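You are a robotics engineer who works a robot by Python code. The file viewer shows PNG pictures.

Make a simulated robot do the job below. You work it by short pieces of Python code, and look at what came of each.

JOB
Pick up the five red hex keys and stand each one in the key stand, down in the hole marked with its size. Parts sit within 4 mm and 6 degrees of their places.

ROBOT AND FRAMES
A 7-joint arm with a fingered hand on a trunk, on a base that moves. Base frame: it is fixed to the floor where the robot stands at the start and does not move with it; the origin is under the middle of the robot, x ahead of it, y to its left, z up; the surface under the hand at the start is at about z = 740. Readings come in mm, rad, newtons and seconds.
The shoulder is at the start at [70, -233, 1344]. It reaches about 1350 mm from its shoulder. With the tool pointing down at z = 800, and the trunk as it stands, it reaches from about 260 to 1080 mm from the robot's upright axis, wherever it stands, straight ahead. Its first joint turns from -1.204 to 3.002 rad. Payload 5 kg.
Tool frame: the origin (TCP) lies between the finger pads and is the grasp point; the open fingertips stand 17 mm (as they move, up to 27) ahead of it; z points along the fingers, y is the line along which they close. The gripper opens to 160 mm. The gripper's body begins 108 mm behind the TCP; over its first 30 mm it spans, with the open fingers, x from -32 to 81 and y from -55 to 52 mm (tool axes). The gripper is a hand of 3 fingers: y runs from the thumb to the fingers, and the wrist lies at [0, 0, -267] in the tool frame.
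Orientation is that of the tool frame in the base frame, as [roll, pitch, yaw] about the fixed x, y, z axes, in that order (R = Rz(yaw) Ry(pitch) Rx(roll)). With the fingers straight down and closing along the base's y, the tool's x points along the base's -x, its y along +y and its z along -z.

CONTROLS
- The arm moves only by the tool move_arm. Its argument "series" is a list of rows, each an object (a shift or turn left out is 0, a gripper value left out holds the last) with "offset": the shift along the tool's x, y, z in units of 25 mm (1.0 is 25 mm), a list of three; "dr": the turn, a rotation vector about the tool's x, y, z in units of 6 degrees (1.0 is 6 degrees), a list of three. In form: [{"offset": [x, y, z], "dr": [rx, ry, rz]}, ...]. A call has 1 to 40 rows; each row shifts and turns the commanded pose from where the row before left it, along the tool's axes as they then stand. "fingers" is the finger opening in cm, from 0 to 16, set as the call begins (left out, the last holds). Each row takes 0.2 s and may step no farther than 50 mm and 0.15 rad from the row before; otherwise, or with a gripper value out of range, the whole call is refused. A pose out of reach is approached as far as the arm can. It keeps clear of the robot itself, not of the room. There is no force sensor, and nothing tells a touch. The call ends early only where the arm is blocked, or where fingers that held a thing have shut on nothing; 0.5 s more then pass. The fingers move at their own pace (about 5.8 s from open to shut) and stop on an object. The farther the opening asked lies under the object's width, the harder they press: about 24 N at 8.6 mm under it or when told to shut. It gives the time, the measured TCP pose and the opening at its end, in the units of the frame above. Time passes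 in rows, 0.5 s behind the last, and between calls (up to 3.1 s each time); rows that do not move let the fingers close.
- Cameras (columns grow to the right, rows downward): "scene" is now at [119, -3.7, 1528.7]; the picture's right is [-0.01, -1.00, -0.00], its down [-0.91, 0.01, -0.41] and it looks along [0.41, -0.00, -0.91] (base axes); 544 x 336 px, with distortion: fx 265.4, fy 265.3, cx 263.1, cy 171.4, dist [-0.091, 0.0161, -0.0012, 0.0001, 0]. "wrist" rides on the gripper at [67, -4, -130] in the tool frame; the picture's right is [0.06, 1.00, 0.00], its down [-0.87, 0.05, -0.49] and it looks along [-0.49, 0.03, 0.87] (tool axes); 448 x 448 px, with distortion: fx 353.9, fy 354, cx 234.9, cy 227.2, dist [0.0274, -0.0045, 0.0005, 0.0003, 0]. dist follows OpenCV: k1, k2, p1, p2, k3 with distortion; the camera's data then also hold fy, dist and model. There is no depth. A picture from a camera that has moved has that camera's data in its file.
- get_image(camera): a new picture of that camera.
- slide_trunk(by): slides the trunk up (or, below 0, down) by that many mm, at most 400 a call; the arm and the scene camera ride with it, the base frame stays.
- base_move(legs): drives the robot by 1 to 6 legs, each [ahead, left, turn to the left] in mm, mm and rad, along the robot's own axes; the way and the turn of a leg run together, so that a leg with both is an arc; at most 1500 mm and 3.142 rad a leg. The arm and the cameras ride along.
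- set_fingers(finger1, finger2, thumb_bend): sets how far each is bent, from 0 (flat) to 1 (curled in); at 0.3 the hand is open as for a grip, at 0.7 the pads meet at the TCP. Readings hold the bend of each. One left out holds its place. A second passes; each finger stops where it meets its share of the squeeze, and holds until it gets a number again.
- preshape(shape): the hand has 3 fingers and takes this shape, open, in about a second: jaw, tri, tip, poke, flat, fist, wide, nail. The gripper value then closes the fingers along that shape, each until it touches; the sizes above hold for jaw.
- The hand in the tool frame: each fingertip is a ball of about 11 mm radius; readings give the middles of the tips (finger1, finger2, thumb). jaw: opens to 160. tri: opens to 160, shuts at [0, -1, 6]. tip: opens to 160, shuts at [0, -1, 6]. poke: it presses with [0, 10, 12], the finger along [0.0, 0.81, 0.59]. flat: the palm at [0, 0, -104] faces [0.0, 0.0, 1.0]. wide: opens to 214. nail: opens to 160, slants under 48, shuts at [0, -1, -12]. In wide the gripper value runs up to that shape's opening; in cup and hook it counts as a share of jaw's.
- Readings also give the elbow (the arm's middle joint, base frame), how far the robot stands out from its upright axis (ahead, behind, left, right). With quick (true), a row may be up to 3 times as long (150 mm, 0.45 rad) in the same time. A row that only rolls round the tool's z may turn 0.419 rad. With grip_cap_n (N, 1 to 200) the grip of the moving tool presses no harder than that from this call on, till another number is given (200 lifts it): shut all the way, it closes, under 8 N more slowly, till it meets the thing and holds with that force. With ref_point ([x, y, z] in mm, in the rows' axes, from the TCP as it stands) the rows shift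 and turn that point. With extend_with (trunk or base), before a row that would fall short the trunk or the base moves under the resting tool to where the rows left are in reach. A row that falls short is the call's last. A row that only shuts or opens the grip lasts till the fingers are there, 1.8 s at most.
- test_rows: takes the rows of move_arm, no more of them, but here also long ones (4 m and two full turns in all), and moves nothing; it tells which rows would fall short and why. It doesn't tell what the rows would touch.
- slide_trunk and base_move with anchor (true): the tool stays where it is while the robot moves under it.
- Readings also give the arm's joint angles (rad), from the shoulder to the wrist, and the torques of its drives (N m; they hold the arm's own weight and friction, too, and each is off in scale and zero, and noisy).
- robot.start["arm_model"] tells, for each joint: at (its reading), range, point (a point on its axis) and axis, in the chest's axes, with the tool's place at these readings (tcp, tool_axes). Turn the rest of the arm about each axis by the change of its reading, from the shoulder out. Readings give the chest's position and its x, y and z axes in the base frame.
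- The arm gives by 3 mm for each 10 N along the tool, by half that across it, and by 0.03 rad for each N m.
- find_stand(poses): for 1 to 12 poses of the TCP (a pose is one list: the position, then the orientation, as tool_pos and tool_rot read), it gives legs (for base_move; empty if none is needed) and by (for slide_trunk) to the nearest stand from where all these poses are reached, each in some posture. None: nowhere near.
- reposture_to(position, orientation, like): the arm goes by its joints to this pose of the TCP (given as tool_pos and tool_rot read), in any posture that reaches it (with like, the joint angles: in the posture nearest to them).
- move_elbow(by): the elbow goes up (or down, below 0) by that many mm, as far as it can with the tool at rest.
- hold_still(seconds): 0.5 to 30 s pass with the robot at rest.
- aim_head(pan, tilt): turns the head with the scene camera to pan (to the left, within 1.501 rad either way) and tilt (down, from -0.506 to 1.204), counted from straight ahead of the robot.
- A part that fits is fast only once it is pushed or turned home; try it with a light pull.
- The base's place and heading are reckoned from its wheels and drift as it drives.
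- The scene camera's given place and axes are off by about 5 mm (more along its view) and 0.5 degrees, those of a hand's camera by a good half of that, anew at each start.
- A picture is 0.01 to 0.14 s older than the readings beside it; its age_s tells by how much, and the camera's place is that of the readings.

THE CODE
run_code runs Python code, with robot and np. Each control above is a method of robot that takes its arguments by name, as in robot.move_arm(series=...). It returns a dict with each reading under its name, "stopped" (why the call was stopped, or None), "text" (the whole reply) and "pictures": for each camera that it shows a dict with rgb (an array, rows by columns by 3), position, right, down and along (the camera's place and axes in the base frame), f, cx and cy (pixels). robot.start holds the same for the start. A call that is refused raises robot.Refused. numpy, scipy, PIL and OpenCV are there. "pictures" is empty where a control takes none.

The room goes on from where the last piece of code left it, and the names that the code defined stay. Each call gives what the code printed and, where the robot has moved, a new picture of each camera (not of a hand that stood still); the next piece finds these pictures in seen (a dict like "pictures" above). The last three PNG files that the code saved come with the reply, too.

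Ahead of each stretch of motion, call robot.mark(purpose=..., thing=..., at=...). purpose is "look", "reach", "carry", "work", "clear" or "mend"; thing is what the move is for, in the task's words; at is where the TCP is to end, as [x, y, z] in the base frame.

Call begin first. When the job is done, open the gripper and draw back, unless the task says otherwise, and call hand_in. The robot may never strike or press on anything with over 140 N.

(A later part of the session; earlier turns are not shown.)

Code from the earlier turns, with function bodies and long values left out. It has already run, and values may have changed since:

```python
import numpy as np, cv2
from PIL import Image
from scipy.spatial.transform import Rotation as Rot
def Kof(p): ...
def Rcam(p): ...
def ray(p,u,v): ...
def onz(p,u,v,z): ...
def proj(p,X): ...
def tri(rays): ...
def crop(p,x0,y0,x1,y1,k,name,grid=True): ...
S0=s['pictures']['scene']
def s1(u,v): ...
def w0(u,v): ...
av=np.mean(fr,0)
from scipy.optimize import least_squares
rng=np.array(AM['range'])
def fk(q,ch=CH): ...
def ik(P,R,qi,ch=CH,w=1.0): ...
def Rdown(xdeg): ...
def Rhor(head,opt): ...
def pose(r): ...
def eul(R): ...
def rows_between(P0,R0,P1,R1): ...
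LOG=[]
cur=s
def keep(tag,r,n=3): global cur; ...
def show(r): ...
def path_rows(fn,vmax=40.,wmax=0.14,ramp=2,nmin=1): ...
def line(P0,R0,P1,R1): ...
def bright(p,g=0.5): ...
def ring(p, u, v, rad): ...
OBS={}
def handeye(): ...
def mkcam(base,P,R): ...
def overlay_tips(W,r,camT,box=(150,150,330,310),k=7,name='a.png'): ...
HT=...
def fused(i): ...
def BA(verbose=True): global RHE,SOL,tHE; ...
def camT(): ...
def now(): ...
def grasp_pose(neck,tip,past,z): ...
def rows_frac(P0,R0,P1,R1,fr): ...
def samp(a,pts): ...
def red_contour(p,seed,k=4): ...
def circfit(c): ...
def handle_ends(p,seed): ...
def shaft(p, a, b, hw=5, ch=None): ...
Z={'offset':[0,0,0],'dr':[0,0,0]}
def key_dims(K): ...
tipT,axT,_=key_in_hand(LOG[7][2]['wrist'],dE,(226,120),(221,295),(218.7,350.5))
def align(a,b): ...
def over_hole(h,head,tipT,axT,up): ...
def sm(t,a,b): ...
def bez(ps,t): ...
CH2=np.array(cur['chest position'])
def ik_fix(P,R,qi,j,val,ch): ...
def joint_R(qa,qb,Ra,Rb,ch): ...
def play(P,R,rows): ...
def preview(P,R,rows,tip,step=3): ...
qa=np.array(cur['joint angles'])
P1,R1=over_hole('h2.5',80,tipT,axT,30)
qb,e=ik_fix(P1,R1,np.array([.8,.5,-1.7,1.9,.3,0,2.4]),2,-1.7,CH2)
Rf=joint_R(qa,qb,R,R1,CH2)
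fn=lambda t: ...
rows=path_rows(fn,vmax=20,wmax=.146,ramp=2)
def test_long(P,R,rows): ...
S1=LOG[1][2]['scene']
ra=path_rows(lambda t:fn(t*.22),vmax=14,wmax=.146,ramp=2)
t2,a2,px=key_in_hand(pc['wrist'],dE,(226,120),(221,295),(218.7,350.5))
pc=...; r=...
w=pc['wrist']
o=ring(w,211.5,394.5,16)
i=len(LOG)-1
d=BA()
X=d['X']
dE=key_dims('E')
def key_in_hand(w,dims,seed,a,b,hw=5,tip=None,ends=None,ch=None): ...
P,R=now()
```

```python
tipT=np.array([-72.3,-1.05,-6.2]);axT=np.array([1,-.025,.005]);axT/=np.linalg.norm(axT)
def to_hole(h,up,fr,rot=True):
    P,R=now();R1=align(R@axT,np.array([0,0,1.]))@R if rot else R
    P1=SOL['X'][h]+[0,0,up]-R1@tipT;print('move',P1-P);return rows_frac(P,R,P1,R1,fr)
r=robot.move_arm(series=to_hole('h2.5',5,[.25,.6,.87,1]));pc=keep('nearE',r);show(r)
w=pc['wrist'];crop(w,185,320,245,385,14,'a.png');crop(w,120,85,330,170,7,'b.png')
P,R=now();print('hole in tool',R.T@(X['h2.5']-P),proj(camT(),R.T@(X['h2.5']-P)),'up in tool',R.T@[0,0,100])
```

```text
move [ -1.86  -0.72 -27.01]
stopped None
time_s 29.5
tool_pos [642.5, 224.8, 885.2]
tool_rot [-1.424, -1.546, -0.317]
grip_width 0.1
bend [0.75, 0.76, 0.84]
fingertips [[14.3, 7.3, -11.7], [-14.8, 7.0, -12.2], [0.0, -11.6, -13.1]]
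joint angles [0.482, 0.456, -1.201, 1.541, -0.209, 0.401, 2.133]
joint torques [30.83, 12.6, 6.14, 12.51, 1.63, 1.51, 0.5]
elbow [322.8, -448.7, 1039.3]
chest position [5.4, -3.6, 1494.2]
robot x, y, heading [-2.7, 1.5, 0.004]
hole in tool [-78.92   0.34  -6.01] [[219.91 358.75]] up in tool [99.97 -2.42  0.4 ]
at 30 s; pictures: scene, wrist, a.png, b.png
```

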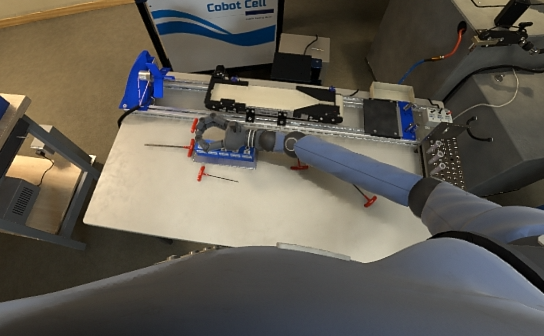

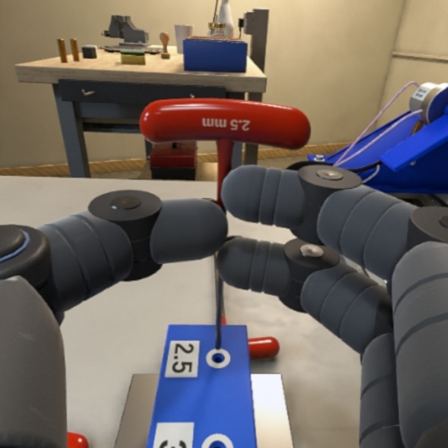

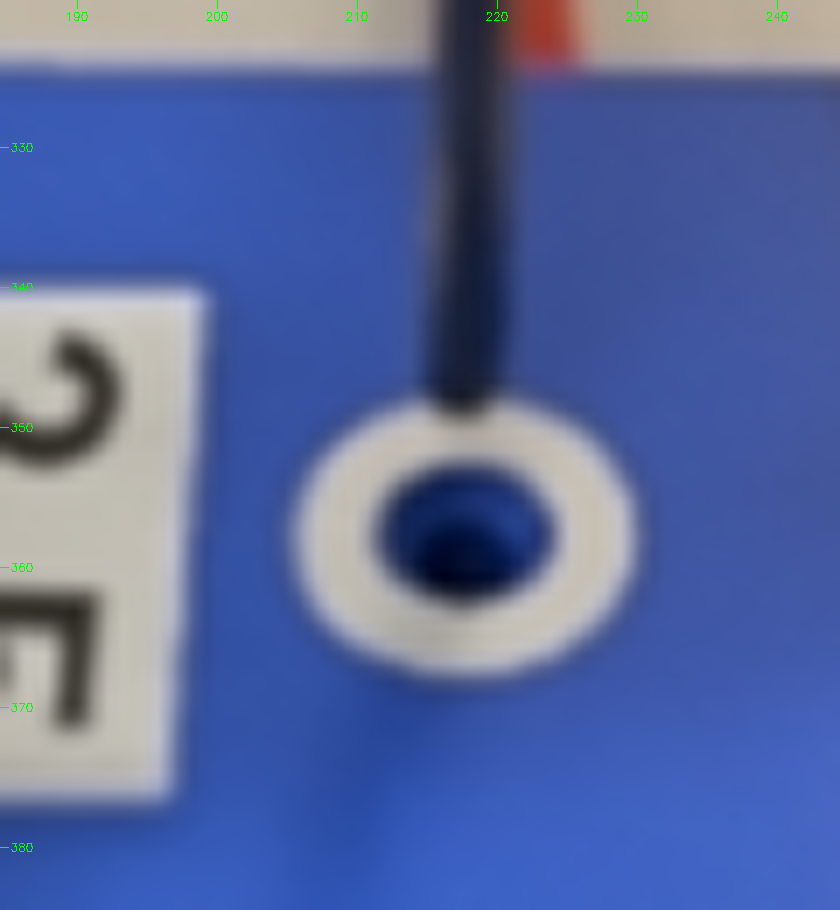

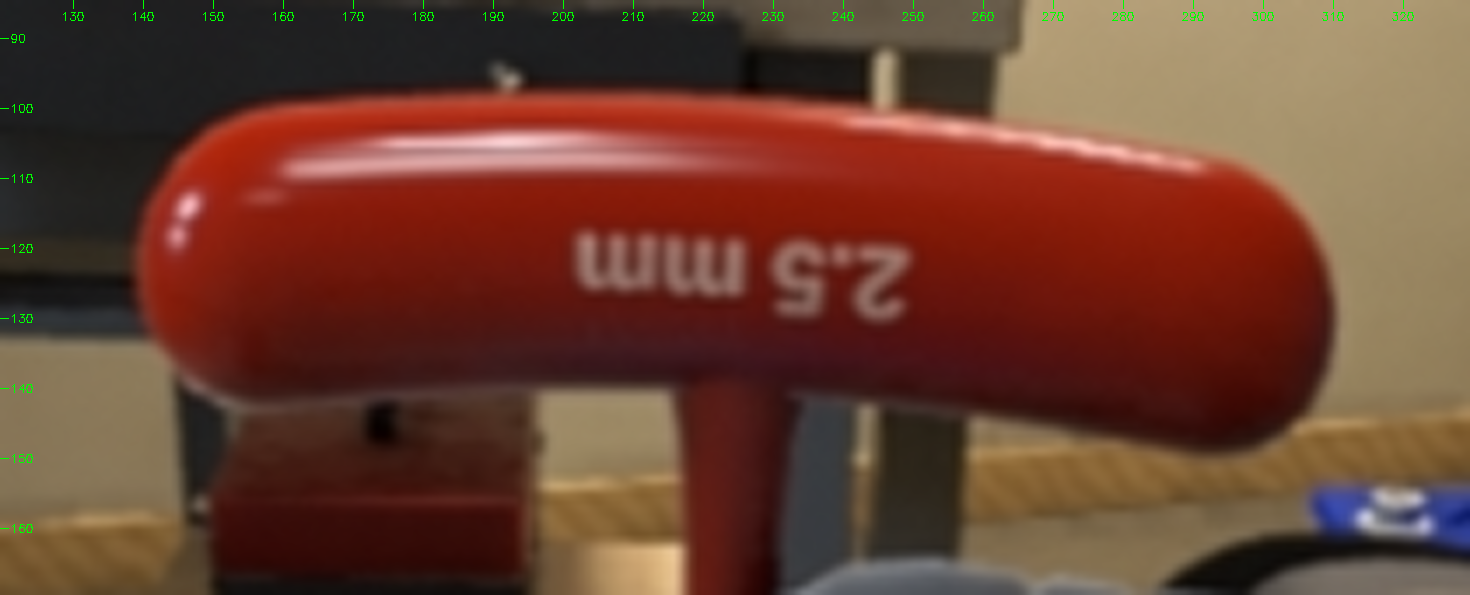

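```python
o=ring(w,217.8,357.7,17);print(o)
i=len(LOG)-1;OBS[i,'wrist','h2.5']=np.array([217.8,357.75])
d=BA();X=d['X'];dE=key_dims('E');print(dE)
tipT,axT,_=key_in_hand(w,dE,(226,120),(220,295),(218,349),tip=(217.5,349.2))
P,R=now();hT=R.T@(X['h2.5']-P);up=R.T@[0,0,1];print('hole in tool',hT,'tip-hole in base',R@(tipT-hT))
```

```text
(array([217.73, 357.62]), array([217.77, 357.97]), array([ 9.73, 12.34]), array([19.6 , 24.78]))
res 0 wrist Ae2 [-0.81  0.52]
res 2 wrist Ae2 [0.82 0.75]
chi2 36.64020995558398 76
he [ 0.24  0.68  1.57 -6.85 -1.95 -6.58] [0.47 0.48 0.47 1.97 1.41 1.73]
scene [ 3.25 -1.58 -2.13 -4.02  1.18  3.75]
stand [626.73 133.04 806.48   1.43  43.98 740.55] [0.31 0.6  1.04 0.   0.13 1.09] 82.0141132129305
(np.float64(44.704697383651315), np.float64(109.53087686639934))
px [288.93 128.38] [159.56 120.45] [217.5 349.2] handle [37.36 -3.93 -5.34] deg [-4.41 -0.35 -1.51] tip [-72.13  -1.07  -6.13]
hole in tool [-78.59  -0.62  -5.8 ] tip-hole in base [-0.35 -0.29  6.47]
at 30 s; pictures: none, as the robot has not moved
```

```python
r=robot.move_arm(series=to_hole('h2.5',-5,[.25,.5,.75,1],rot=False));pc=keep('inE',r);show(r)
w=pc['wrist'];crop(w,185,300,245,365,14,'a.png');print(handle_ends(w,(226,120)))
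```

```text
move [  0.35   0.29 -11.47]
stopped None
time_s 30.7
tool_pos [643.5, 227.8, 871.4]
tool_rot [-1.45, -1.548, -0.291]
grip_width 0.1
bend [0.75, 0.76, 0.62]
fingertips [[14.3, 7.3, -11.7], [-15.4, 6.9, -12.0], [0.0, -11.6, -13.1]]
joint angles [0.478, 0.447, -1.204, 1.515, -0.209, 0.419, 2.121]
joint torques [30.96, 11.34, 5.59, 12.95, 1.66, 1.36, 0.43]
elbow [322.2, -446.3, 1037.3]
chest position [5.4, -3.6, 1494.2]
robot x, y, heading [-2.7, 1.5, 0.004]
(array([287.87, 127.53]), array([159.6 , 119.98]), array([222.46, 208.18]), (np.float64(21.02973598730607), np.float64(21.49723411026595)))
at 31 s; pictures: scene, wrist, a.png
```

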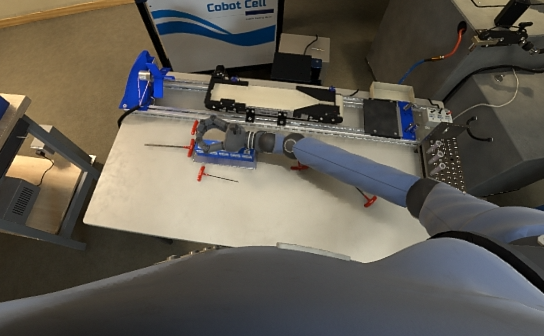

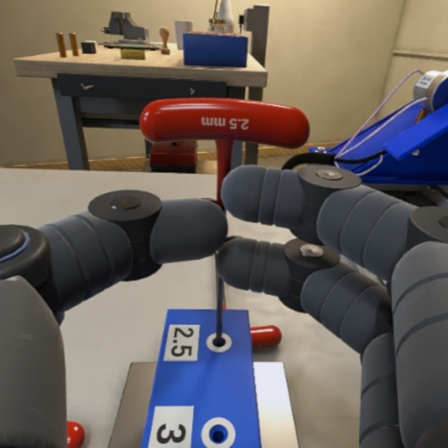

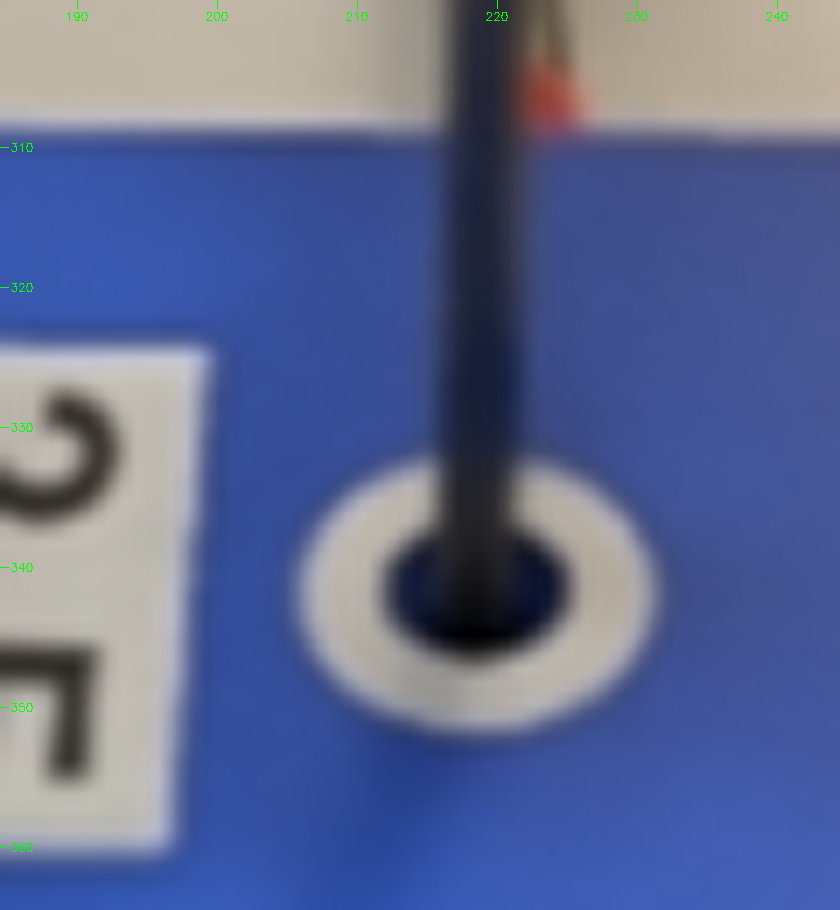

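```python
i=len(LOG)-1;OBS[i,'wrist','h2.5']=np.array([218.6,341.7]);o=ring(w,218.5,434,22);print(o);OBS[i,'wrist','h3']=o[0]
d=BA();X=d['X'];P,R=now();print('tip-hole',P+R@tipT-X['h2.5'])
r=robot.move_arm(series=to_hole('h2.5',-26,[.2,.5,.8,1],rot=False));pc=keep('deepE',r);show(r)
w=pc['wrist'];crop(w,120,85,330,420,3,'a.png');print(handle_ends(w,(226,120)))
```

```text
(array([217.93, 433.62]), array([217.88, 434.35]), array([18.32, 18.82]), array([34.03, 35.36]))
res 0 wrist Ae2 [-0.81  0.49]
res 2 wrist Ae2 [0.82 0.76]
chi2 37.045150240377936 80
he [ 0.28  1.    1.5  -6.24 -1.97 -5.79] [0.46 0.36 0.44 1.49 1.4  1.52]
scene [ 3.23 -1.79 -2.32 -3.73  1.11  3.83]
stand [626.75 133.12 806.29   1.43  44.01 740.56] [0.29 0.46 0.69 0.   0.09 1.01] 81.96181289063213
tip-hole [-0.17  1.33 -6.48]
move [  0.17  -1.33 -19.52]
stopped None
time_s 31.8
tool_pos [641.3, 225.2, 853.2]
tool_rot [-1.395, -1.545, -0.347]
grip_width 0.1
bend [0.75, 0.76, 0.62]
fingertips [[14.3, 7.3, -11.7], [-15.4, 6.9, -12.0], [0.0, -11.6, -13.1]]
joint angles [0.471, 0.435, -1.208, 1.471, -0.209, 0.45, 2.103]
joint torques [30.8, 11.03, 6.09, 12.86, 1.72, 1.38, 0.41]
elbow [319.8, -437.5, 1033.4]
chest position [5.4, -3.5, 1494.2]
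robot x, y, heading [-2.7, 1.5, 0.004]
(array([288.52, 127.98]), array([162.79, 125.91]), array([222.46, 208.18]), (np.float64(20.93448666875459), np.float64(25.48381319489333)))
at 32 s; pictures: scene, wrist, a.png
```

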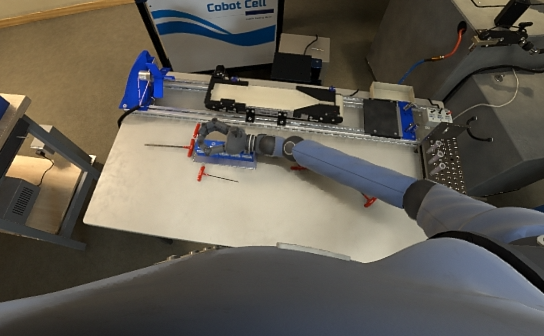

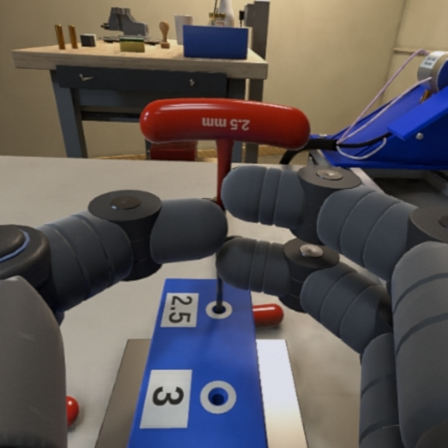

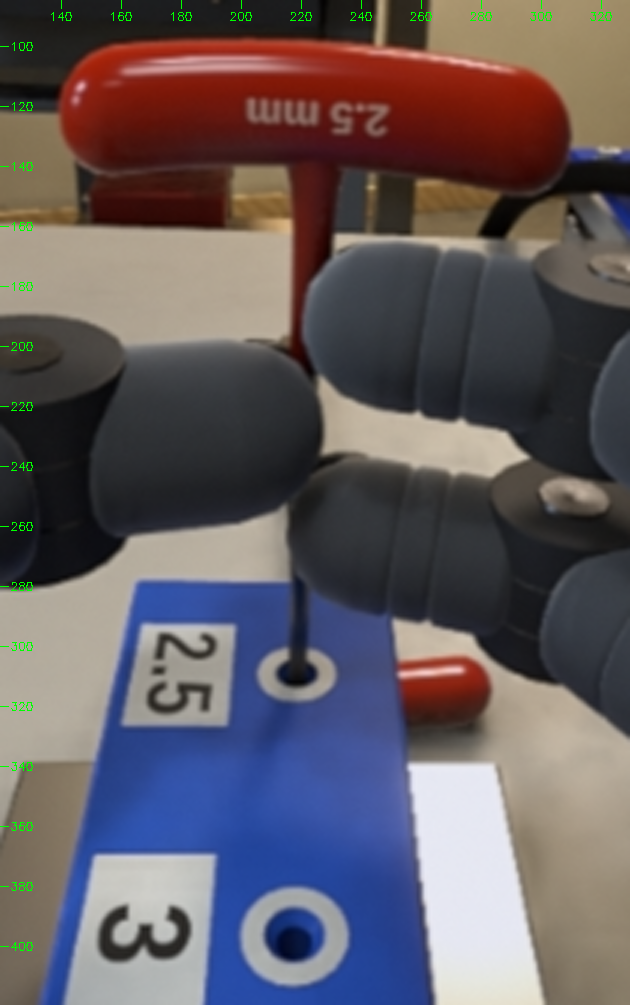

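```python
i=len(LOG)-1;o=ring(w,217.5,396,22);print(o);OBS[i,'wrist','h3']=o[0]
P,R=now();Pb=P-R[:,2]*50+[0,0,8]
robot.mark(purpose='clear',thing='2.5 mm red hex key',at=[float(v) for v in Pb])
def off(x,y,z): return {'offset':[x/25,y/25,z/25]}
r=robot.move_arm(series=[Z,off(0,0,-4),off(0,0,-7),off(0,0,-9),off(3,0,-16),off(5,0,-14)],fingers=2.0);pc=keep('outE',r);show(r)
w=pc['wrist'];crop(w,100,100,350,448,3,'a.png');crop(pc['scene'],170,95,290,175,10,'b.png')
```

```text
(array([217.61, 396.21]), array([217.61, 396.68]), array([17.91, 19.68]), array([32.92, 36.03]))
stopped None
time_s 34.5
tool_pos [634.8, 175.5, 860.8]
tool_rot [-1.468, -1.545, -0.273]
grip_width 18.3
bend [0.7, 0.7, 0.55]
fingertips [[15.3, 21.0, -11.9], [-15.0, 20.4, -11.3], [0.2, -21.2, -13.1]]
joint angles [0.459, 0.517, -1.201, 1.534, -0.204, 0.469, 2.119]
joint torques [30.58, 14.96, 6.43, 12.19, 1.65, 1.33, 0.4]
elbow [302.9, -478.3, 1048.2]
chest position [5.0, -4.6, 1493.8]
robot x, y, heading [-2.7, 1.5, 0.004]
at 35 s; pictures: scene, wrist, a.png, b.png
```

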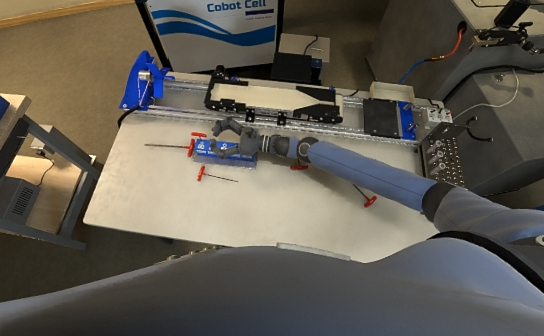

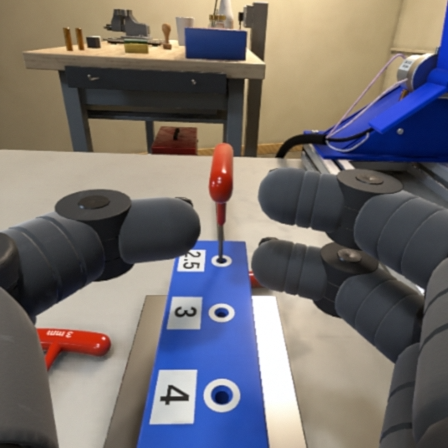

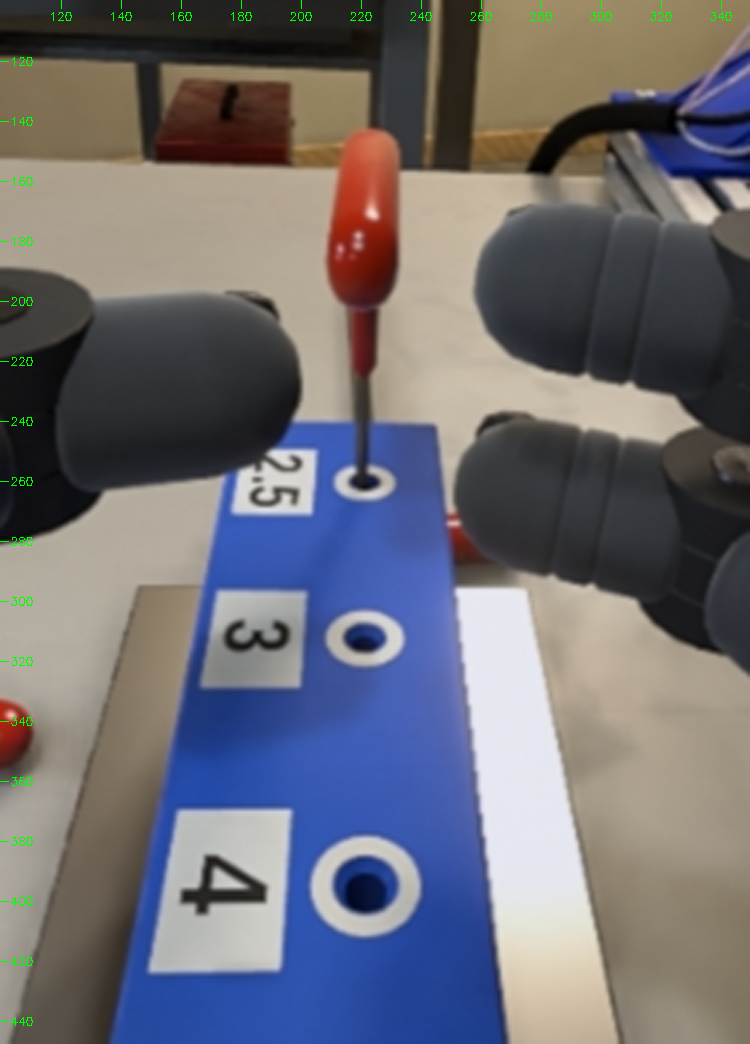

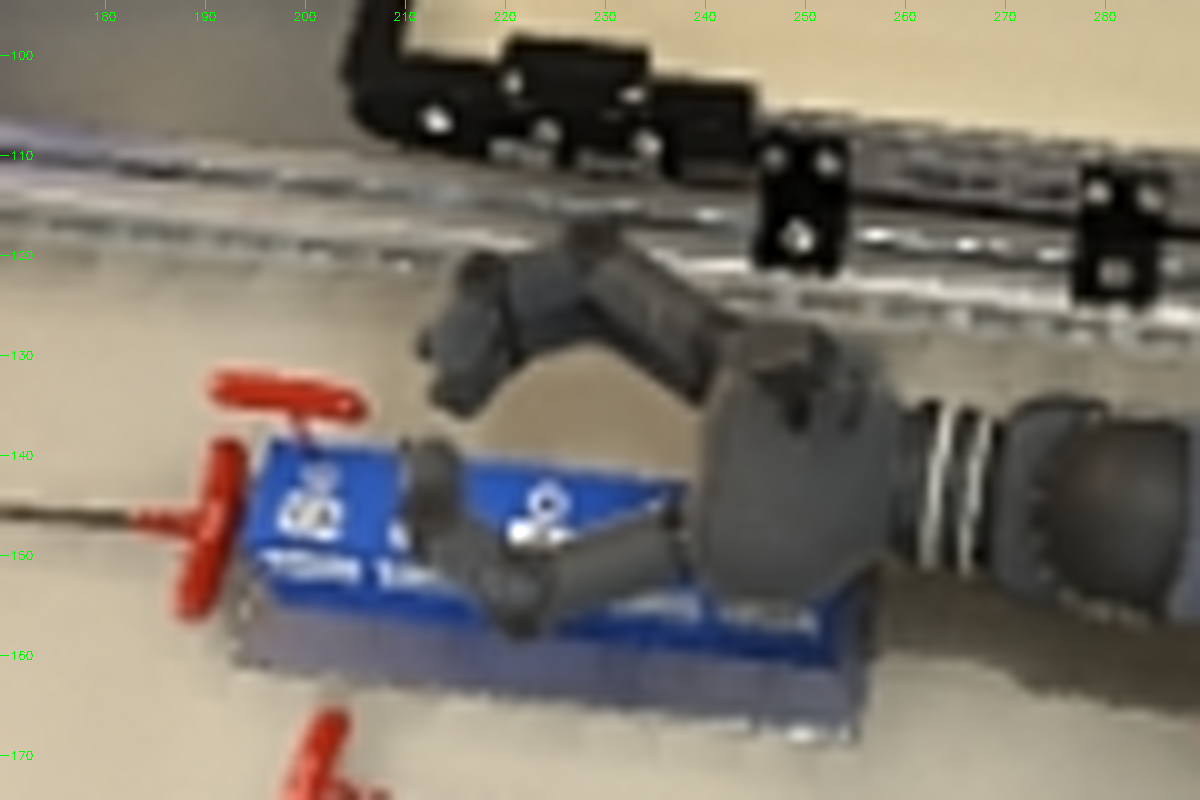

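```python
i=len(LOG)-1
for k,uv,rad in(('h3',(221,312),17),('h4',(221.3,395),23)):
    o=ring(w,*uv,rad);print(o);OBS[i,'wrist',k]=o[0]
OBS[i,'wrist','h2.5']=np.array([221.0,260.3])
d=BA();X=d['X'];dE=key_dims('E')
def height_on(h,cam,uv):
    Q,e=tri([ray(cam,*uv),(SOL['X'][h],np.array([0,0,1.]))]);return Q[2]-SOL['X'][h][2],e[0]*2
hn=height_on('h2.5',d['cams'][i,'wrist'],(221,224.5));print(hn,'depth',np.linalg.norm(X['En']-X['Et'])-1.4-hn[0])
print(X['Be1'],X['Be2'],X['Bt'],key_dims('B'))
CH2=np.array(cur['chest position'])
mB=(X['Be1']+X['Be2'])/2
PgB,RgB=grasp_pose(mB.copy(),X['Bt'],38,740.3);print(PgB)
for dz in(0,55):
  for up in(0,80):
    q=np.array([.6,.2,-1.4,1.6,-1.3,-.3,3.0])
    for j3 in(-1.0,-1.2,-1.4,-1.6,-1.9,-2.2):
        q,e=ik_fix(PgB+[0,0,up],RgB,q,2,j3,CH2+[0,0,dz])
        print(dz,up,q,round(e,1),fk(q,CH2+[0,0,dz])[2][3],'OK' if np.all((q>rng[:,0])&(q<rng[:,1])) else '')
```

```text
(array([221.13, 312.17]), array([221.22, 312.37]), array([ 9.72, 13.89]), array([18.86, 26.36]))
(array([221.36, 394.54]), array([221.36, 394.94]), array([19.28, 21.49]), array([33.6 , 36.77]))
res 0 wrist Ae2 [-0.78  0.54]
res 2 wrist Ae2 [0.84 0.72]
chi2 49.02511183911363 88
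he [ 0.21  1.26  1.44 -5.65 -1.58 -5.93] [0.45 0.3  0.42 1.3  1.36 1.41]
scene [ 3.54 -1.63 -2.46 -3.94  1.18  3.75]
stand [626.53 132.95 806.83   1.43  43.95 740.88] [0.28 0.42 0.57 0.   0.08 0.97] 81.97870978437967
(np.float64(24.319423033927364), np.float64(0.6041889536949357)) depth 51.71571625595098
[561.64 221.12 747.16] [511.61 233.29 746.88] [503.75  82.15 742.44] (np.float64(51.49097733110254), np.float64(148.8062509816372))
[529.5  189.86 740.3 ]
0 0 [ 0.53 -0.04 -1.    1.39 -1.9  -1.12  3.1 ] 0.0 [ 369.58 -181.92 1021.7 ] 
0 0 [ 0.65  0.03 -1.2   1.43 -1.72 -0.95  3.09] 0.0 [ 419.73 -214.7  1054.88] 
0 0 [ 0.78  0.06 -1.4   1.46 -1.57 -0.79  3.13] 0.0 [ 469.2  -231.83 1098.93] 
0 0 [ 0.92  0.07 -1.6   1.49 -1.43 -0.64  3.19] 0.0 [ 514.98 -234.45 1151.43] 
0 0 [ 1.13  0.02 -1.9   1.53 -1.22 -0.43  3.3 ] 0.0 [ 571.4  -211.11 1242.47] 
0 0 [ 1.33 -0.09 -2.2   1.57 -0.96 -0.24  3.46] 0.0 [ 604.34 -152.96 1342.61] 
0 80 [ 0.59 -0.07 -1.    1.51 -2.16 -1.01  3.39] 0.0 [ 398.12 -165.74 1043.34] 
0 80 [ 0.73  0.01 -1.2   1.56 -1.91 -0.85  3.32] 0.0 [ 452.78 -207.12 1083.92] 
0 80 [ 0.87  0.06 -1.4   1.59 -1.71 -0.69  3.32] 0.0 [ 503.71 -229.23 1137.3 ] 
0 80 [ 1.02  0.07 -1.6   1.62 -1.53 -0.55  3.35] 0.0 [ 548.55 -234.29 1200.26] 
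0 80 [ 1.25  0.02 -1.9   1.67 -1.27 -0.35  3.44] 0.0 [ 599.2  -210.65 1308.07] 
0 80 [ 1.49 -0.1  -2.2   1.7  -0.96 -0.16  3.58] 0.0 [ 620.13 -147.   1424.74] 
55 0 [ 0.49 -0.02 -1.    1.32 -1.66 -1.17  2.84] 0.0 [ 349.02 -193.68 1063.07] 
55 0 [ 0.6   0.03 -1.2   1.34 -1.55 -1.    2.9 ] 0.0 [ 398.09 -218.59 1093.28] 
55 0 [ 0.72  0.06 -1.4   1.37 -1.45 -0.84  2.97] 0.0 [ 446.49 -231.26 1132.18] OK
55 0 [ 0.85  0.06 -1.6   1.39 -1.34 -0.69  3.06] 0.0 [ 491.86 -231.6  1178.29] 
55 0 [ 1.05  0.01 -1.9   1.43 -1.16 -0.47  3.2 ] 0.0 [ 549.64 -208.12 1258.3 ] 
55 0 [ 1.24 -0.09 -2.2   1.47 -0.95 -0.27  3.37] 0.0 [ 587.38 -153.87 1346.7 ] 
55 80 [ 0.55 -0.05 -1.    1.42 -2.   -1.09  3.2 ] 0.0 [ 378.45 -176.54 1083.11] 
55 80 [ 0.67  0.02 -1.2   1.47 -1.79 -0.93  3.17] 0.0 [ 429.79 -212.45 1118.23] 
55 80 [ 0.81  0.06 -1.4   1.51 -1.62 -0.77  3.19] 0.0 [ 479.79 -231.36 1164.97] 
55 80 [ 0.95  0.07 -1.6   1.54 -1.47 -0.62  3.24] 0.0 [ 525.51 -234.85 1220.6 ] 
55 80 [ 1.17  0.02 -1.9   1.58 -1.24 -0.41  3.35] 0.0 [ 580.65 -211.49 1316.8 ] 
55 80 [ 1.38 -0.1  -2.2   1.62 -0.97 -0.22  3.5 ] 0.0 [ 610.5  -151.61 1422.22]
at 35 s; pictures: none, as the robot has not moved
```

```python
def scam(i):
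    p=LOG[i][2]['scene'];x=SOL['sc'];return mkcam(p,p['position']+x[:3],Rot.from_rotvec(x[3:]/1000).as_matrix()@Rcam(p))
def wcam(i):
    P,R=SOL['tool'][i] if i in SOL['tool'] else fused(i);return mkcam(LOG[i][2]['wrist'],P+R@SOL['t'],R@SOL['R'])
def ortho(cam,O,U,V,ur,vr,k,name,g=.8):
    us=np.arange(ur[0],ur[1],1/k);vs=np.arange(vr[0],vr[1],1/k);uu,vv=np.meshgrid(us,vs)
    Xc=((O+uu[...,None]*U+vv[...,None]*V)-cam['position'])@Rcam(cam);x=Xc[...,0]/Xc[...,2];y=Xc[...,1]/Xc[...,2];r2=x*x+y*y;k1,k2,p1,p2,_=cam['dist'];s_=1+k1*r2+k2*r2*r2
    mx=(x*s_+2*p1*x*y+p2*(r2+2*x*x))*cam['f']+cam['cx'];my=(y*s_+p1*(r2+2*y*y)+2*p2*x*y)*cam['fy']+cam['cy']
    a=np.clip(cv2.remap(bright(cam,g).astype(np.float32),mx.astype(np.float32),my.astype(np.float32),cv2.INTER_CUBIC),0,255).astype(np.uint8)
    for u in range(-(-ur[0]//10)*10,ur[1],10):
        for v in range(-(-vr[0]//10)*10,vr[1],10): cv2.circle(a,(int((u-ur[0])*k),int((v-vr[0])*k)),1,(0,255,0),-1)
        cv2.putText(a,str(u),(int((u-ur[0])*k)-10,12),0,.35,(255,255,0),1)
    for v in range(-(-vr[0]//10)*10,vr[1],10): cv2.putText(a,str(v),(2,int((v-vr[0])*k)+4),0,.35,(255,255,0),1)
    Image.fromarray(a).save(name)
print([(i,l[0]) for i,l in enumerate(LOG)])
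for i,nm in((13,'a.png'),(9,'b.png')):
    P,R=SOL['tool'][i];ortho(scam(i),P+R[:,0]*15,R[:,1],R[:,2],(-110,110),(-130,20),5,nm)
ang=np.radians(SOL['ang']);US=np.array([np.cos(ang),np.sin(ang),0]);VS=np.array([np.sin(ang),-np.cos(ang),0])
def st(Q): Q=Q-SOL['X']['h4'];return np.array([Q@US,Q@VS,Q[2]])
c=wcam(13)
print('block near',[st(onz(c,*uv,806.8)) for uv in((137,445),(174,260))],'far',[st(onz(c,*uv,806.8)) for uv in((267,445),(245,241))])
print('plate',[st(onz(c,*uv,746)) for uv in((146,295),(275,296))],st(tri([ray(c,146,295),ray(wcam(2),225.5,286.5),ray(wcam(9),130.5,402)])[0]))
print('B grasp',st(PgB),[st(PgB+RgB@[x,72,0]) for x in(-28,28)]);print('A',st(X['Ae1']),st(X['Ae2']))
```

```text
[(0, 'start'), (1, 'trunk'), (2, 'way1'), (3, 'way2'), (4, 'hoverE'), (5, 'downE'), (6, 'shutE'), (7, 'liftE'), (8, 'carryE1'), (9, 'aboveE'), (10, 'nearE'), (11, 'inE'), (12, 'deepE'), (13, 'outE')]
block near [array([-17.83, -27.58,  -0.03]), array([ 87.52, -27.68,  -0.03])] far [array([-18.41,  15.13,  -0.03]), array([110.3 ,  15.67,  -0.03])]
plate [array([127.63, -55.88, -60.83]), array([127.92,  43.79, -60.83])] [123.98 -55.03 -57.81]
B grasp [  42.81 -104.03  -66.53] [array([  8.95, -34.59, -66.53]), array([ 64.76, -29.96, -66.53])]
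A [148.84  39.06 -59.77] [146.69 -31.4  -59.91]
at 35 s; pictures: a.png, b.png
```

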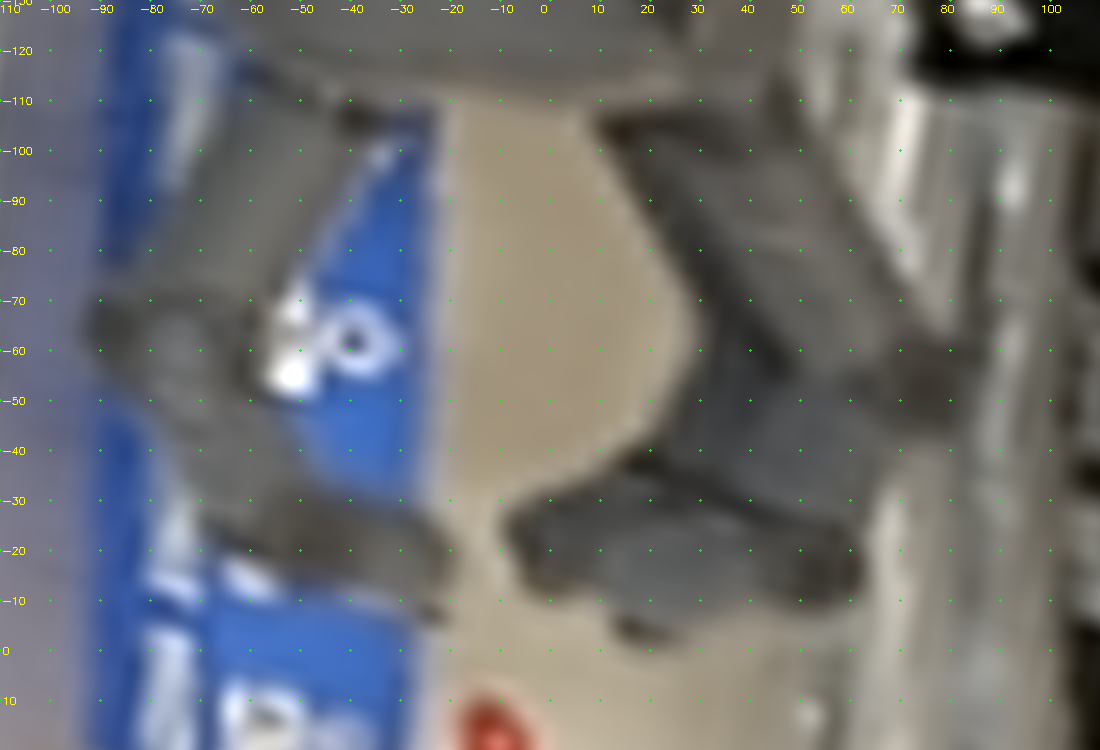

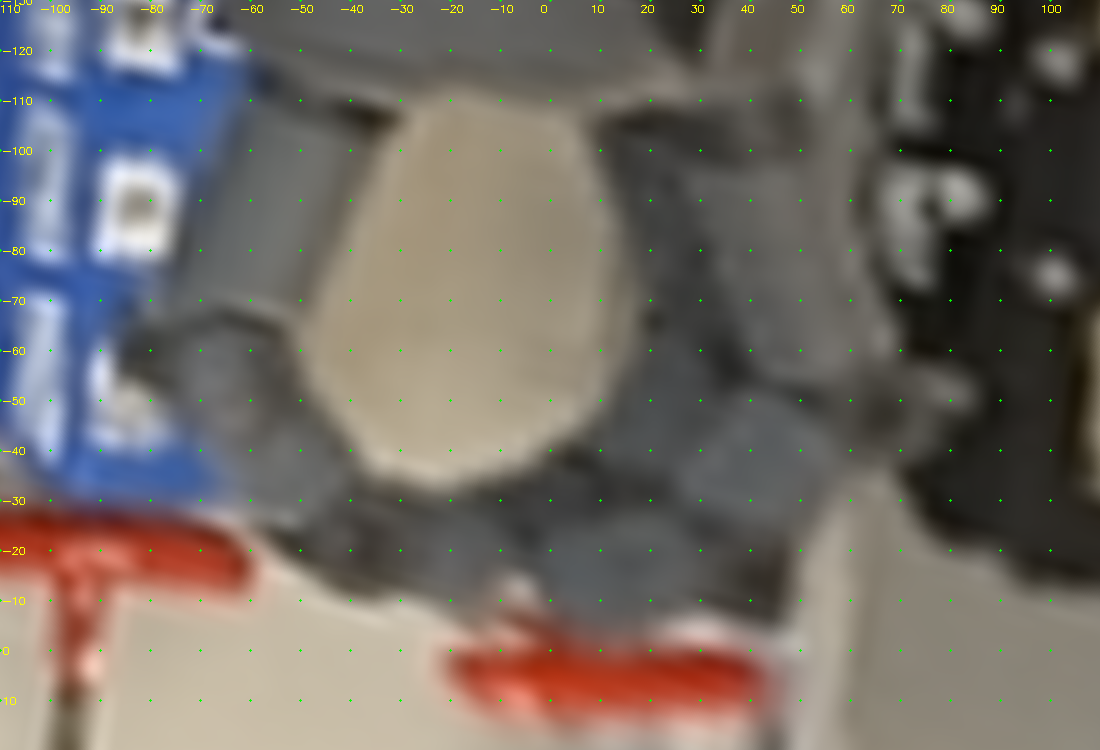

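```python
def grasp2(m,tip,past,lean=0.,dz=-.5):
    u=m-tip;u[2]=0;u/=np.linalg.norm(u)
    R=Rdown(np.degrees(np.arctan2(u[1],u[0])))@Rot.from_rotvec([-np.radians(lean),0,0]).as_matrix()
    P=m-u*past-R@np.array([0,-1.5,-6]);P[2]=SOL['table']+dz;return P,R
# rough hand model: spheres in the tool frame
def seg(a,b,r_,n=4): return [(np.array(a,float)+(np.array(b,float)-a)*t,r_) for t in np.linspace(0,1,n)]
HAND=[]
for x,sg in((15,1),(-15,1),(0,-1)):
    HAND+=seg((x,sg*20,-12),(x,sg*45,-20),12.5,3)+seg((x,sg*45,-20),(x,sg*63,-55),14)+seg((x,sg*63,-55),(x,sg*38,-112),15)
for y in(-25,25): HAND+=seg((0,y,-130),(0,y,-150),38,2)
HAND+=seg((0,0,-180),(0,0,-267),42)+seg((0,0,-267),(0,0,-360),48)+seg((-25,0,-140),(67,-4,-135),22)
HP=np.array([h[0] for h in HAND]);HR=np.array([h[1] for h in HAND])
STANDING={'h2.5':(58,30)}
def clear(P,R,key=None):
    pts=P+HP@R.T;rr=HR
    def dist(pts,rr):
        Q=pts-SOL['X']['h4'];u=Q@US;v=Q@VS;z=Q[:,2]
        def box(lo,hi): a=np.c_[u,v,z];return (np.linalg.norm(np.maximum(0,np.maximum(np.array(lo)-a,a-np.array(hi))),axis=1)-rr).min()
        o={'table':(pts[:,2]-741-rr).min(),'stand':box((-111,-28,-70),(111,16,0)),'conv':box((-700,140,-70),(500,400,45))}
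        dk=[999]
        for h,(ht,hl) in STANDING.items():
            D=pts-SOL['X'][h];rad=np.linalg.norm(D[:,:2],axis=1)
            dk.append((np.hypot(np.maximum(rad-hl+7,0),D[:,2]-ht)-7-rr).min());dk.append((np.hypot(rad,np.maximum(D[:,2]-ht,0))-4-rr).min())
        o['keys']=min(dk);return {k:int(round(v)) for k,v in o.items()}
    o=dist(pts,rr)
    if key is not None:
        o={'hand':o,'key':list(dist(P+np.linspace([0,-2,-6],key,12)@R.T,3).values())}
    return o
def preview(P,R,rows,key=None,step=3):
    q=np.array(cur['joint angles']);ch=np.array(cur['chest position'])
    for i,(p,r_) in enumerate(play(P,R,rows)):
        q,e=ik(p,r_,q,ch)
        if i%step==0 or i==len(rows)-1: print(i+1,p.round(),q,round(e),'elb',fk(q,ch)[2][3].round(),clear(p,r_,key))
PgB,RgB=grasp2(mB,X['Bt'],42,6.5);print(PgB,RgB[:,1],RgB[:,2],clear(PgB,RgB))
Ph=PgB-RgB[:,2]*80
P,R=now();qa=np.array(cur['joint angles'])
qb,e=ik_fix(Ph,RgB,np.array([1.25,0,-1.9,1.67,-1.27,-.35,-2.8]),2,-2.1,CH2);print(qb)
Rf=joint_R(qa,qb,R,RgB,CH2)
fn=lambda t:(bez([P,P+[-25,-25,110],[545,130,960],Ph+[-15,-10,70],Ph],t),Rf(sm(t,.03,.97)*.5+.5*np.clip((t-.04)/.94,0,1)))
rows=path_rows(fn,vmax=22,wmax=.147,ramp=2);print(len(rows))
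preview(P,R,rows);print(test_long(P,R,rows+[rows_between(Ph,RgB,PgB,RgB)]))
```

```text
[529.46 185.76 740.38] [ 0.97 -0.22  0.11] [ 0.11 -0.03 -0.99] {'table': -3, 'stand': 3, 'conv': 171, 'keys': 38}
[ 1.39 -0.08 -2.1   1.74 -1.14 -0.36 -2.67]
45
1 [633. 174. 868.] [ 0.46  0.52 -1.2   1.54 -0.21  0.47  2.13] 0 elb [ 306. -484. 1049.] {'table': 78, 'stand': 13, 'conv': 64, 'keys': 19}
4 [618. 164. 905.] [ 0.56  0.59 -1.27  1.64 -0.24  0.44  1.9 ] 0 elb [ 336. -516. 1086.] {'table': 125, 'stand': 59, 'conv': 88, 'keys': 38}
7 [605. 158. 924.] [ 0.69  0.62 -1.39  1.68 -0.28  0.44  1.56] 0 elb [ 379. -533. 1131.] {'table': 135, 'stand': 77, 'conv': 108, 'keys': 60}
10 [593. 154. 933.] [ 0.83  0.63 -1.51  1.7  -0.33  0.45  1.2 ] 0 elb [ 420. -538. 1175.] {'table': 134, 'stand': 70, 'conv': 124, 'keys': 73}
13 [581. 152. 936.] [ 0.96  0.62 -1.62  1.72 -0.37  0.44  0.84] 0 elb [ 459. -532. 1218.] {'table': 137, 'stand': 71, 'conv': 133, 'keys': 77}
16 [571. 152. 936.] [ 1.08  0.59 -1.74  1.74 -0.41  0.43  0.48] 0 elb [ 495. -518. 1261.] {'table': 146, 'stand': 80, 'conv': 137, 'keys': 72}
19 [562. 153. 934.] [ 1.2   0.55 -1.85  1.75 -0.44  0.4   0.12] 0 elb [ 529. -497. 1304.] {'table': 157, 'stand': 91, 'conv': 136, 'keys': 67}
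22 [553. 154. 929.] [ 1.31  0.49 -1.95  1.77 -0.47  0.36 -0.23] 0 elb [ 560. -467. 1348.] {'table': 167, 'stand': 101, 'conv': 143, 'keys': 62}
25 [545. 156. 922.] [ 1.41  0.41 -2.05  1.79 -0.49  0.31 -0.56] 0 elb [ 587. -429. 1391.] {'table': 169, 'stand': 109, 'conv': 159, 'keys': 62}
28 [538. 159. 914.] [ 1.49  0.32 -2.14  1.81 -0.5   0.25 -0.89] 0 elb [ 609. -382. 1433.] {'table': 158, 'stand': 109, 'conv': 158, 'keys': 65}
31 [532. 163. 904.] [ 1.57  0.21 -2.22  1.83 -0.51  0.18 -1.2 ] 0 elb [ 624. -326. 1473.] {'table': 147, 'stand': 99, 'conv': 168, 'keys': 72}
34 [526. 168. 891.] [ 1.64  0.09 -2.3   1.84 -0.52  0.1  -1.5 ] 0 elb [ 631. -259. 1508.] {'table': 137, 'stand': 86, 'conv': 186, 'keys': 82}
37 [521. 173. 877.] [ 1.7  -0.05 -2.37  1.85 -0.53  0.02 -1.78] 0 elb [ 627. -183. 1537.] {'table': 129, 'stand': 74, 'conv': 189, 'keys': 71}
40 [518. 179. 858.] [ 1.74 -0.2  -2.45  1.84 -0.55 -0.05 -2.06] 0 elb [ 611. -100. 1556.] {'table': 114, 'stand': 64, 'conv': 183, 'keys': 54}
43 [518. 185. 834.] [ 1.76 -0.37 -2.53  1.81 -0.58 -0.1  -2.32] 0 elb [ 581.  -12. 1559.] {'table': 91, 'stand': 51, 'conv': 184, 'keys': 34}
45 [521. 188. 820.] [ 1.72 -0.38 -2.52  1.78 -0.64 -0.13 -2.41] 0 elb [ 581.   -6. 1539.] {'table': 76, 'stand': 42, 'conv': 182, 'keys': 25}
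every row is in reach
at 35 s; pictures: scene, wrist
```

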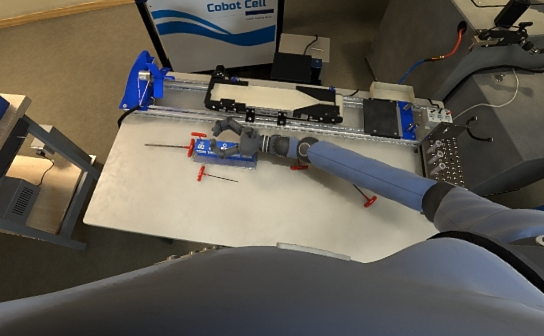

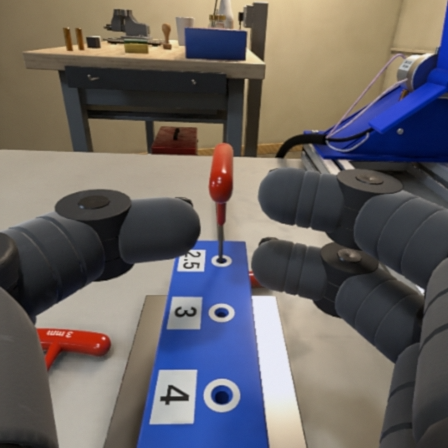

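```python
def sweep(fn,vmax=26,ramp=2,**kw):
    wm=.147
    while True:
        rows=path_rows(fn,vmax=vmax,wmax=wm,ramp=ramp)
        if len(rows)<=40: break
        wm+=.008
    if wm>.148: kw['quick']=True
    print('rows',len(rows),wm);return robot.move_arm(series=rows,**kw)
robot.mark(purpose='reach',thing='3 mm red hex key',at=[float(v) for v in PgB])
r=sweep(fn);pc=keep('hoverB',r);show(r)
w=pc['wrist'];crop(w,0,0,448,448,2.5,'a.png')
```

```text
rows 39 0.171
stopped None
time_s 44.3
tool_pos [520.8, 188.2, 820.2]
tool_rot [3.029, -0.008, 1.348]
grip_width 18.4
bend [0.7, 0.7, 0.55]
fingertips [[15.3, 21.0, -11.9], [-15.0, 20.4, -11.3], [0.2, -21.2, -13.1]]
joint angles [1.665, -0.307, -2.44, 1.798, -0.742, -0.185, -2.459]
joint torques [42.42, 11.45, 4.88, -2.67, -0.22, -0.14, 0.32]
elbow [601.7, -42.0, 1513.4]
chest position [6.5, -0.2, 1494.1]
robot x, y, heading [-2.7, 1.5, 0.004]
at 44 s; pictures: scene, wrist, a.png
```

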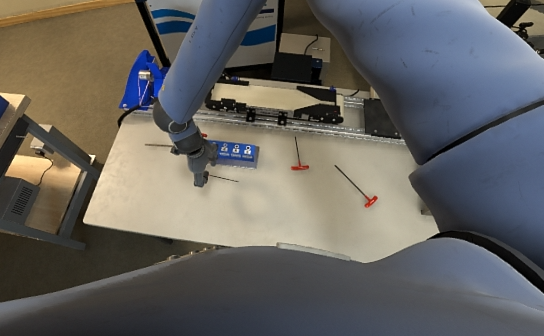

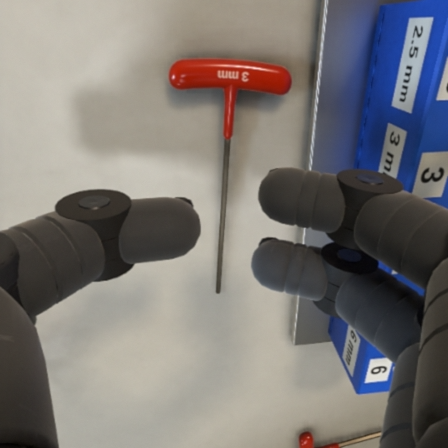

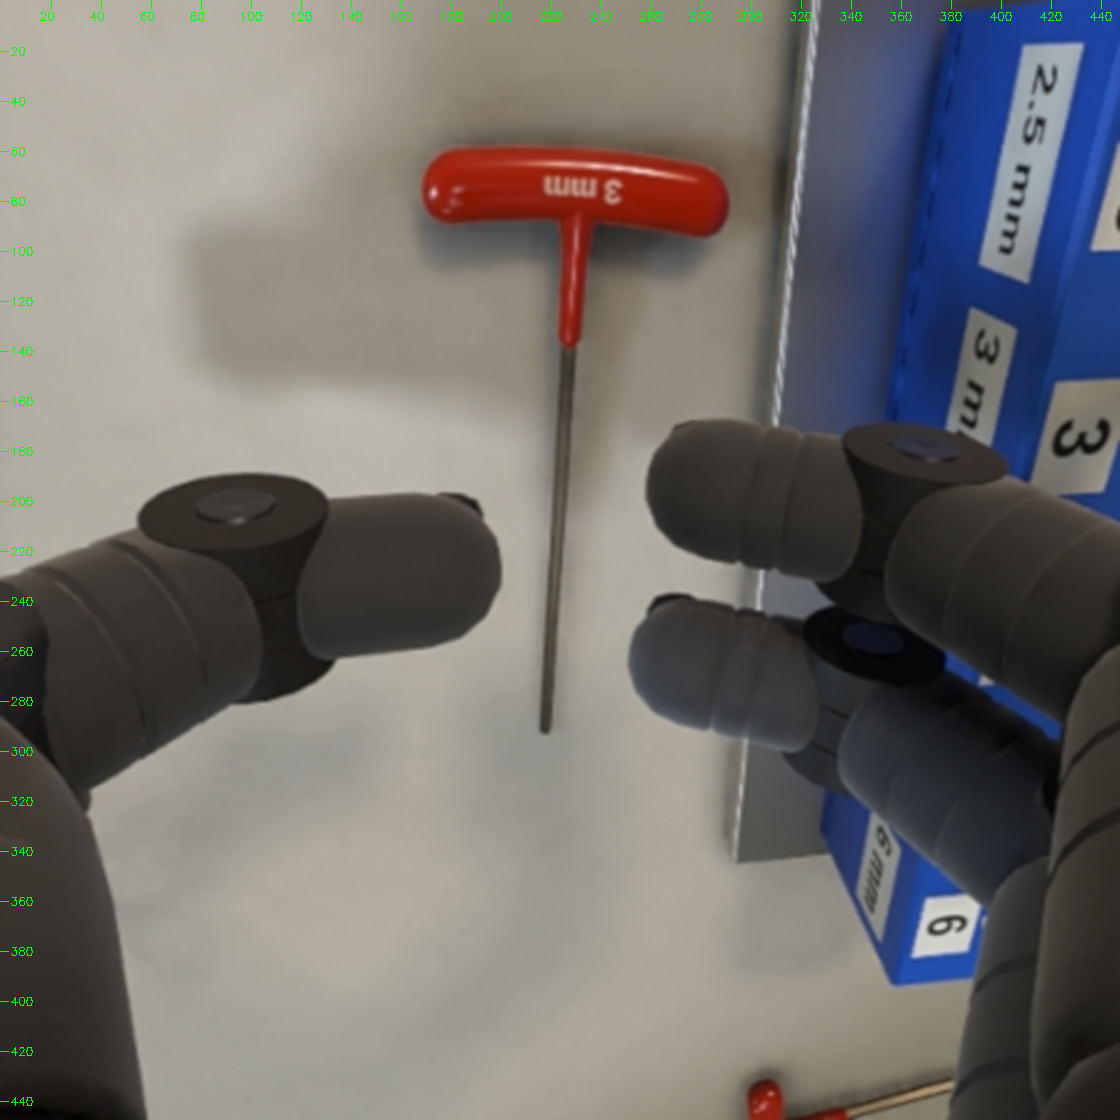

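```python
def obs_key(K,seed,a,b,hw=5,neck=True):
    i=len(LOG)-1;w=LOG[i][2]['wrist'];h=handle_ends(w,seed);t=shaft(w,a,b,hw);print(h,t)
    OBS[i,'wrist',K+'e1'],OBS[i,'wrist',K+'e2']=h[:2];OBS[i,'wrist',K+'t']=t[0]
    if neck: OBS[i,'wrist',K+'n']=h[2]
def rep_key(K):
    P,R=now()
    for n in('e1','e2','n','t'):
        if K+n in SOL['X']: print(n,SOL['X'][K+n],R.T@(SOL['X'][K+n]-P))
    print('tcp',P,'dims',key_dims(K))
HT.update({'Bn':5.2,'Cn':5.2,'Dn':5.6,'An':5.6})
obs_key('B',(230,70),(226,150),(217.6,293))
d=BA();X=d['X'];rep_key('B')
mB=(X['Be1']+X['Be2'])/2
PgB,RgB=grasp2(mB,X['Bt'],41,6.5,dz=0);print(PgB,clear(PgB,RgB))
P,R=now()
r=robot.move_arm(series=rows_frac(P,R,PgB,RgB,[.12,.34,.56,.74,.86,.93,.975,1]),fingers=1.4);pc=keep('downB',r);show(r);print(now()[0])
crop(bright(pc['wrist'],.7),0,0,448,448,2.5,'a.png')
```

```text
(array([276.54,  80.1 ]), array([183.58,  74.55]), array([227.03, 138.84]), (np.float64(14.826054335434833), np.float64(15.387550828287683))) (array([217.42, 293.24]), array([226.52, 150.03]), np.float64(4.699999999999983))
res 0 wrist Ae2 [-0.77  0.52]
res 2 wrist Ae2 [0.83 0.72]
chi2 52.91177530637075 94
he [ 0.26  1.24  1.52 -6.23 -1.33 -5.48] [0.43 0.3  0.38 1.22 1.35 1.38]
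scene [ 3.82 -2.22 -2.17 -3.24  1.8   4.21]
stand [626.46 133.11 806.69   1.43  43.96 740.68] [0.27 0.36 0.53 0.   0.08 0.71] 81.95096831340925
e1 [560.96 222.43 746.35] [42.96 22.93 77.1 ]
e2 [512.26 233.61 746.53] [ 43.08 -26.69  71.27]
n [529.12 196.08 745.88] [10.21 -2.15 74.48]
t [503.22  82.06 742.36] [-106.74   -2.47   77.15]
tcp [520.61 187.   820.05] dims (np.float64(49.962243016716734), np.float64(149.7880057600328))
[529.58 187.57 740.68] {'table': -3, 'stand': 3, 'conv': 171, 'keys': 37}
stopped None
time_s 46.3
tool_pos [529.6, 187.3, 741.4]
tool_rot [3.03, 0.003, 1.348]
grip_width 13.9
bend [0.72, 0.71, 0.58]
fingertips [[14.7, 17.1, -11.9], [-15.9, 17.8, -10.8], [0.1, -18.8, -13.7]]
joint angles [1.375, -0.152, -2.271, 1.628, -0.965, -0.333, -2.702]
joint torques [43.12, 4.62, 8.02, 0.85, -0.07, -0.31, 0.48]
elbow [602.8, -119.0, 1361.6]
chest position [7.5, -0.2, 1491.8]
robot x, y, heading [-2.7, 1.5, 0.004]
[529.62 187.14 740.68]
at 46 s; pictures: scene, wrist, a.png
```

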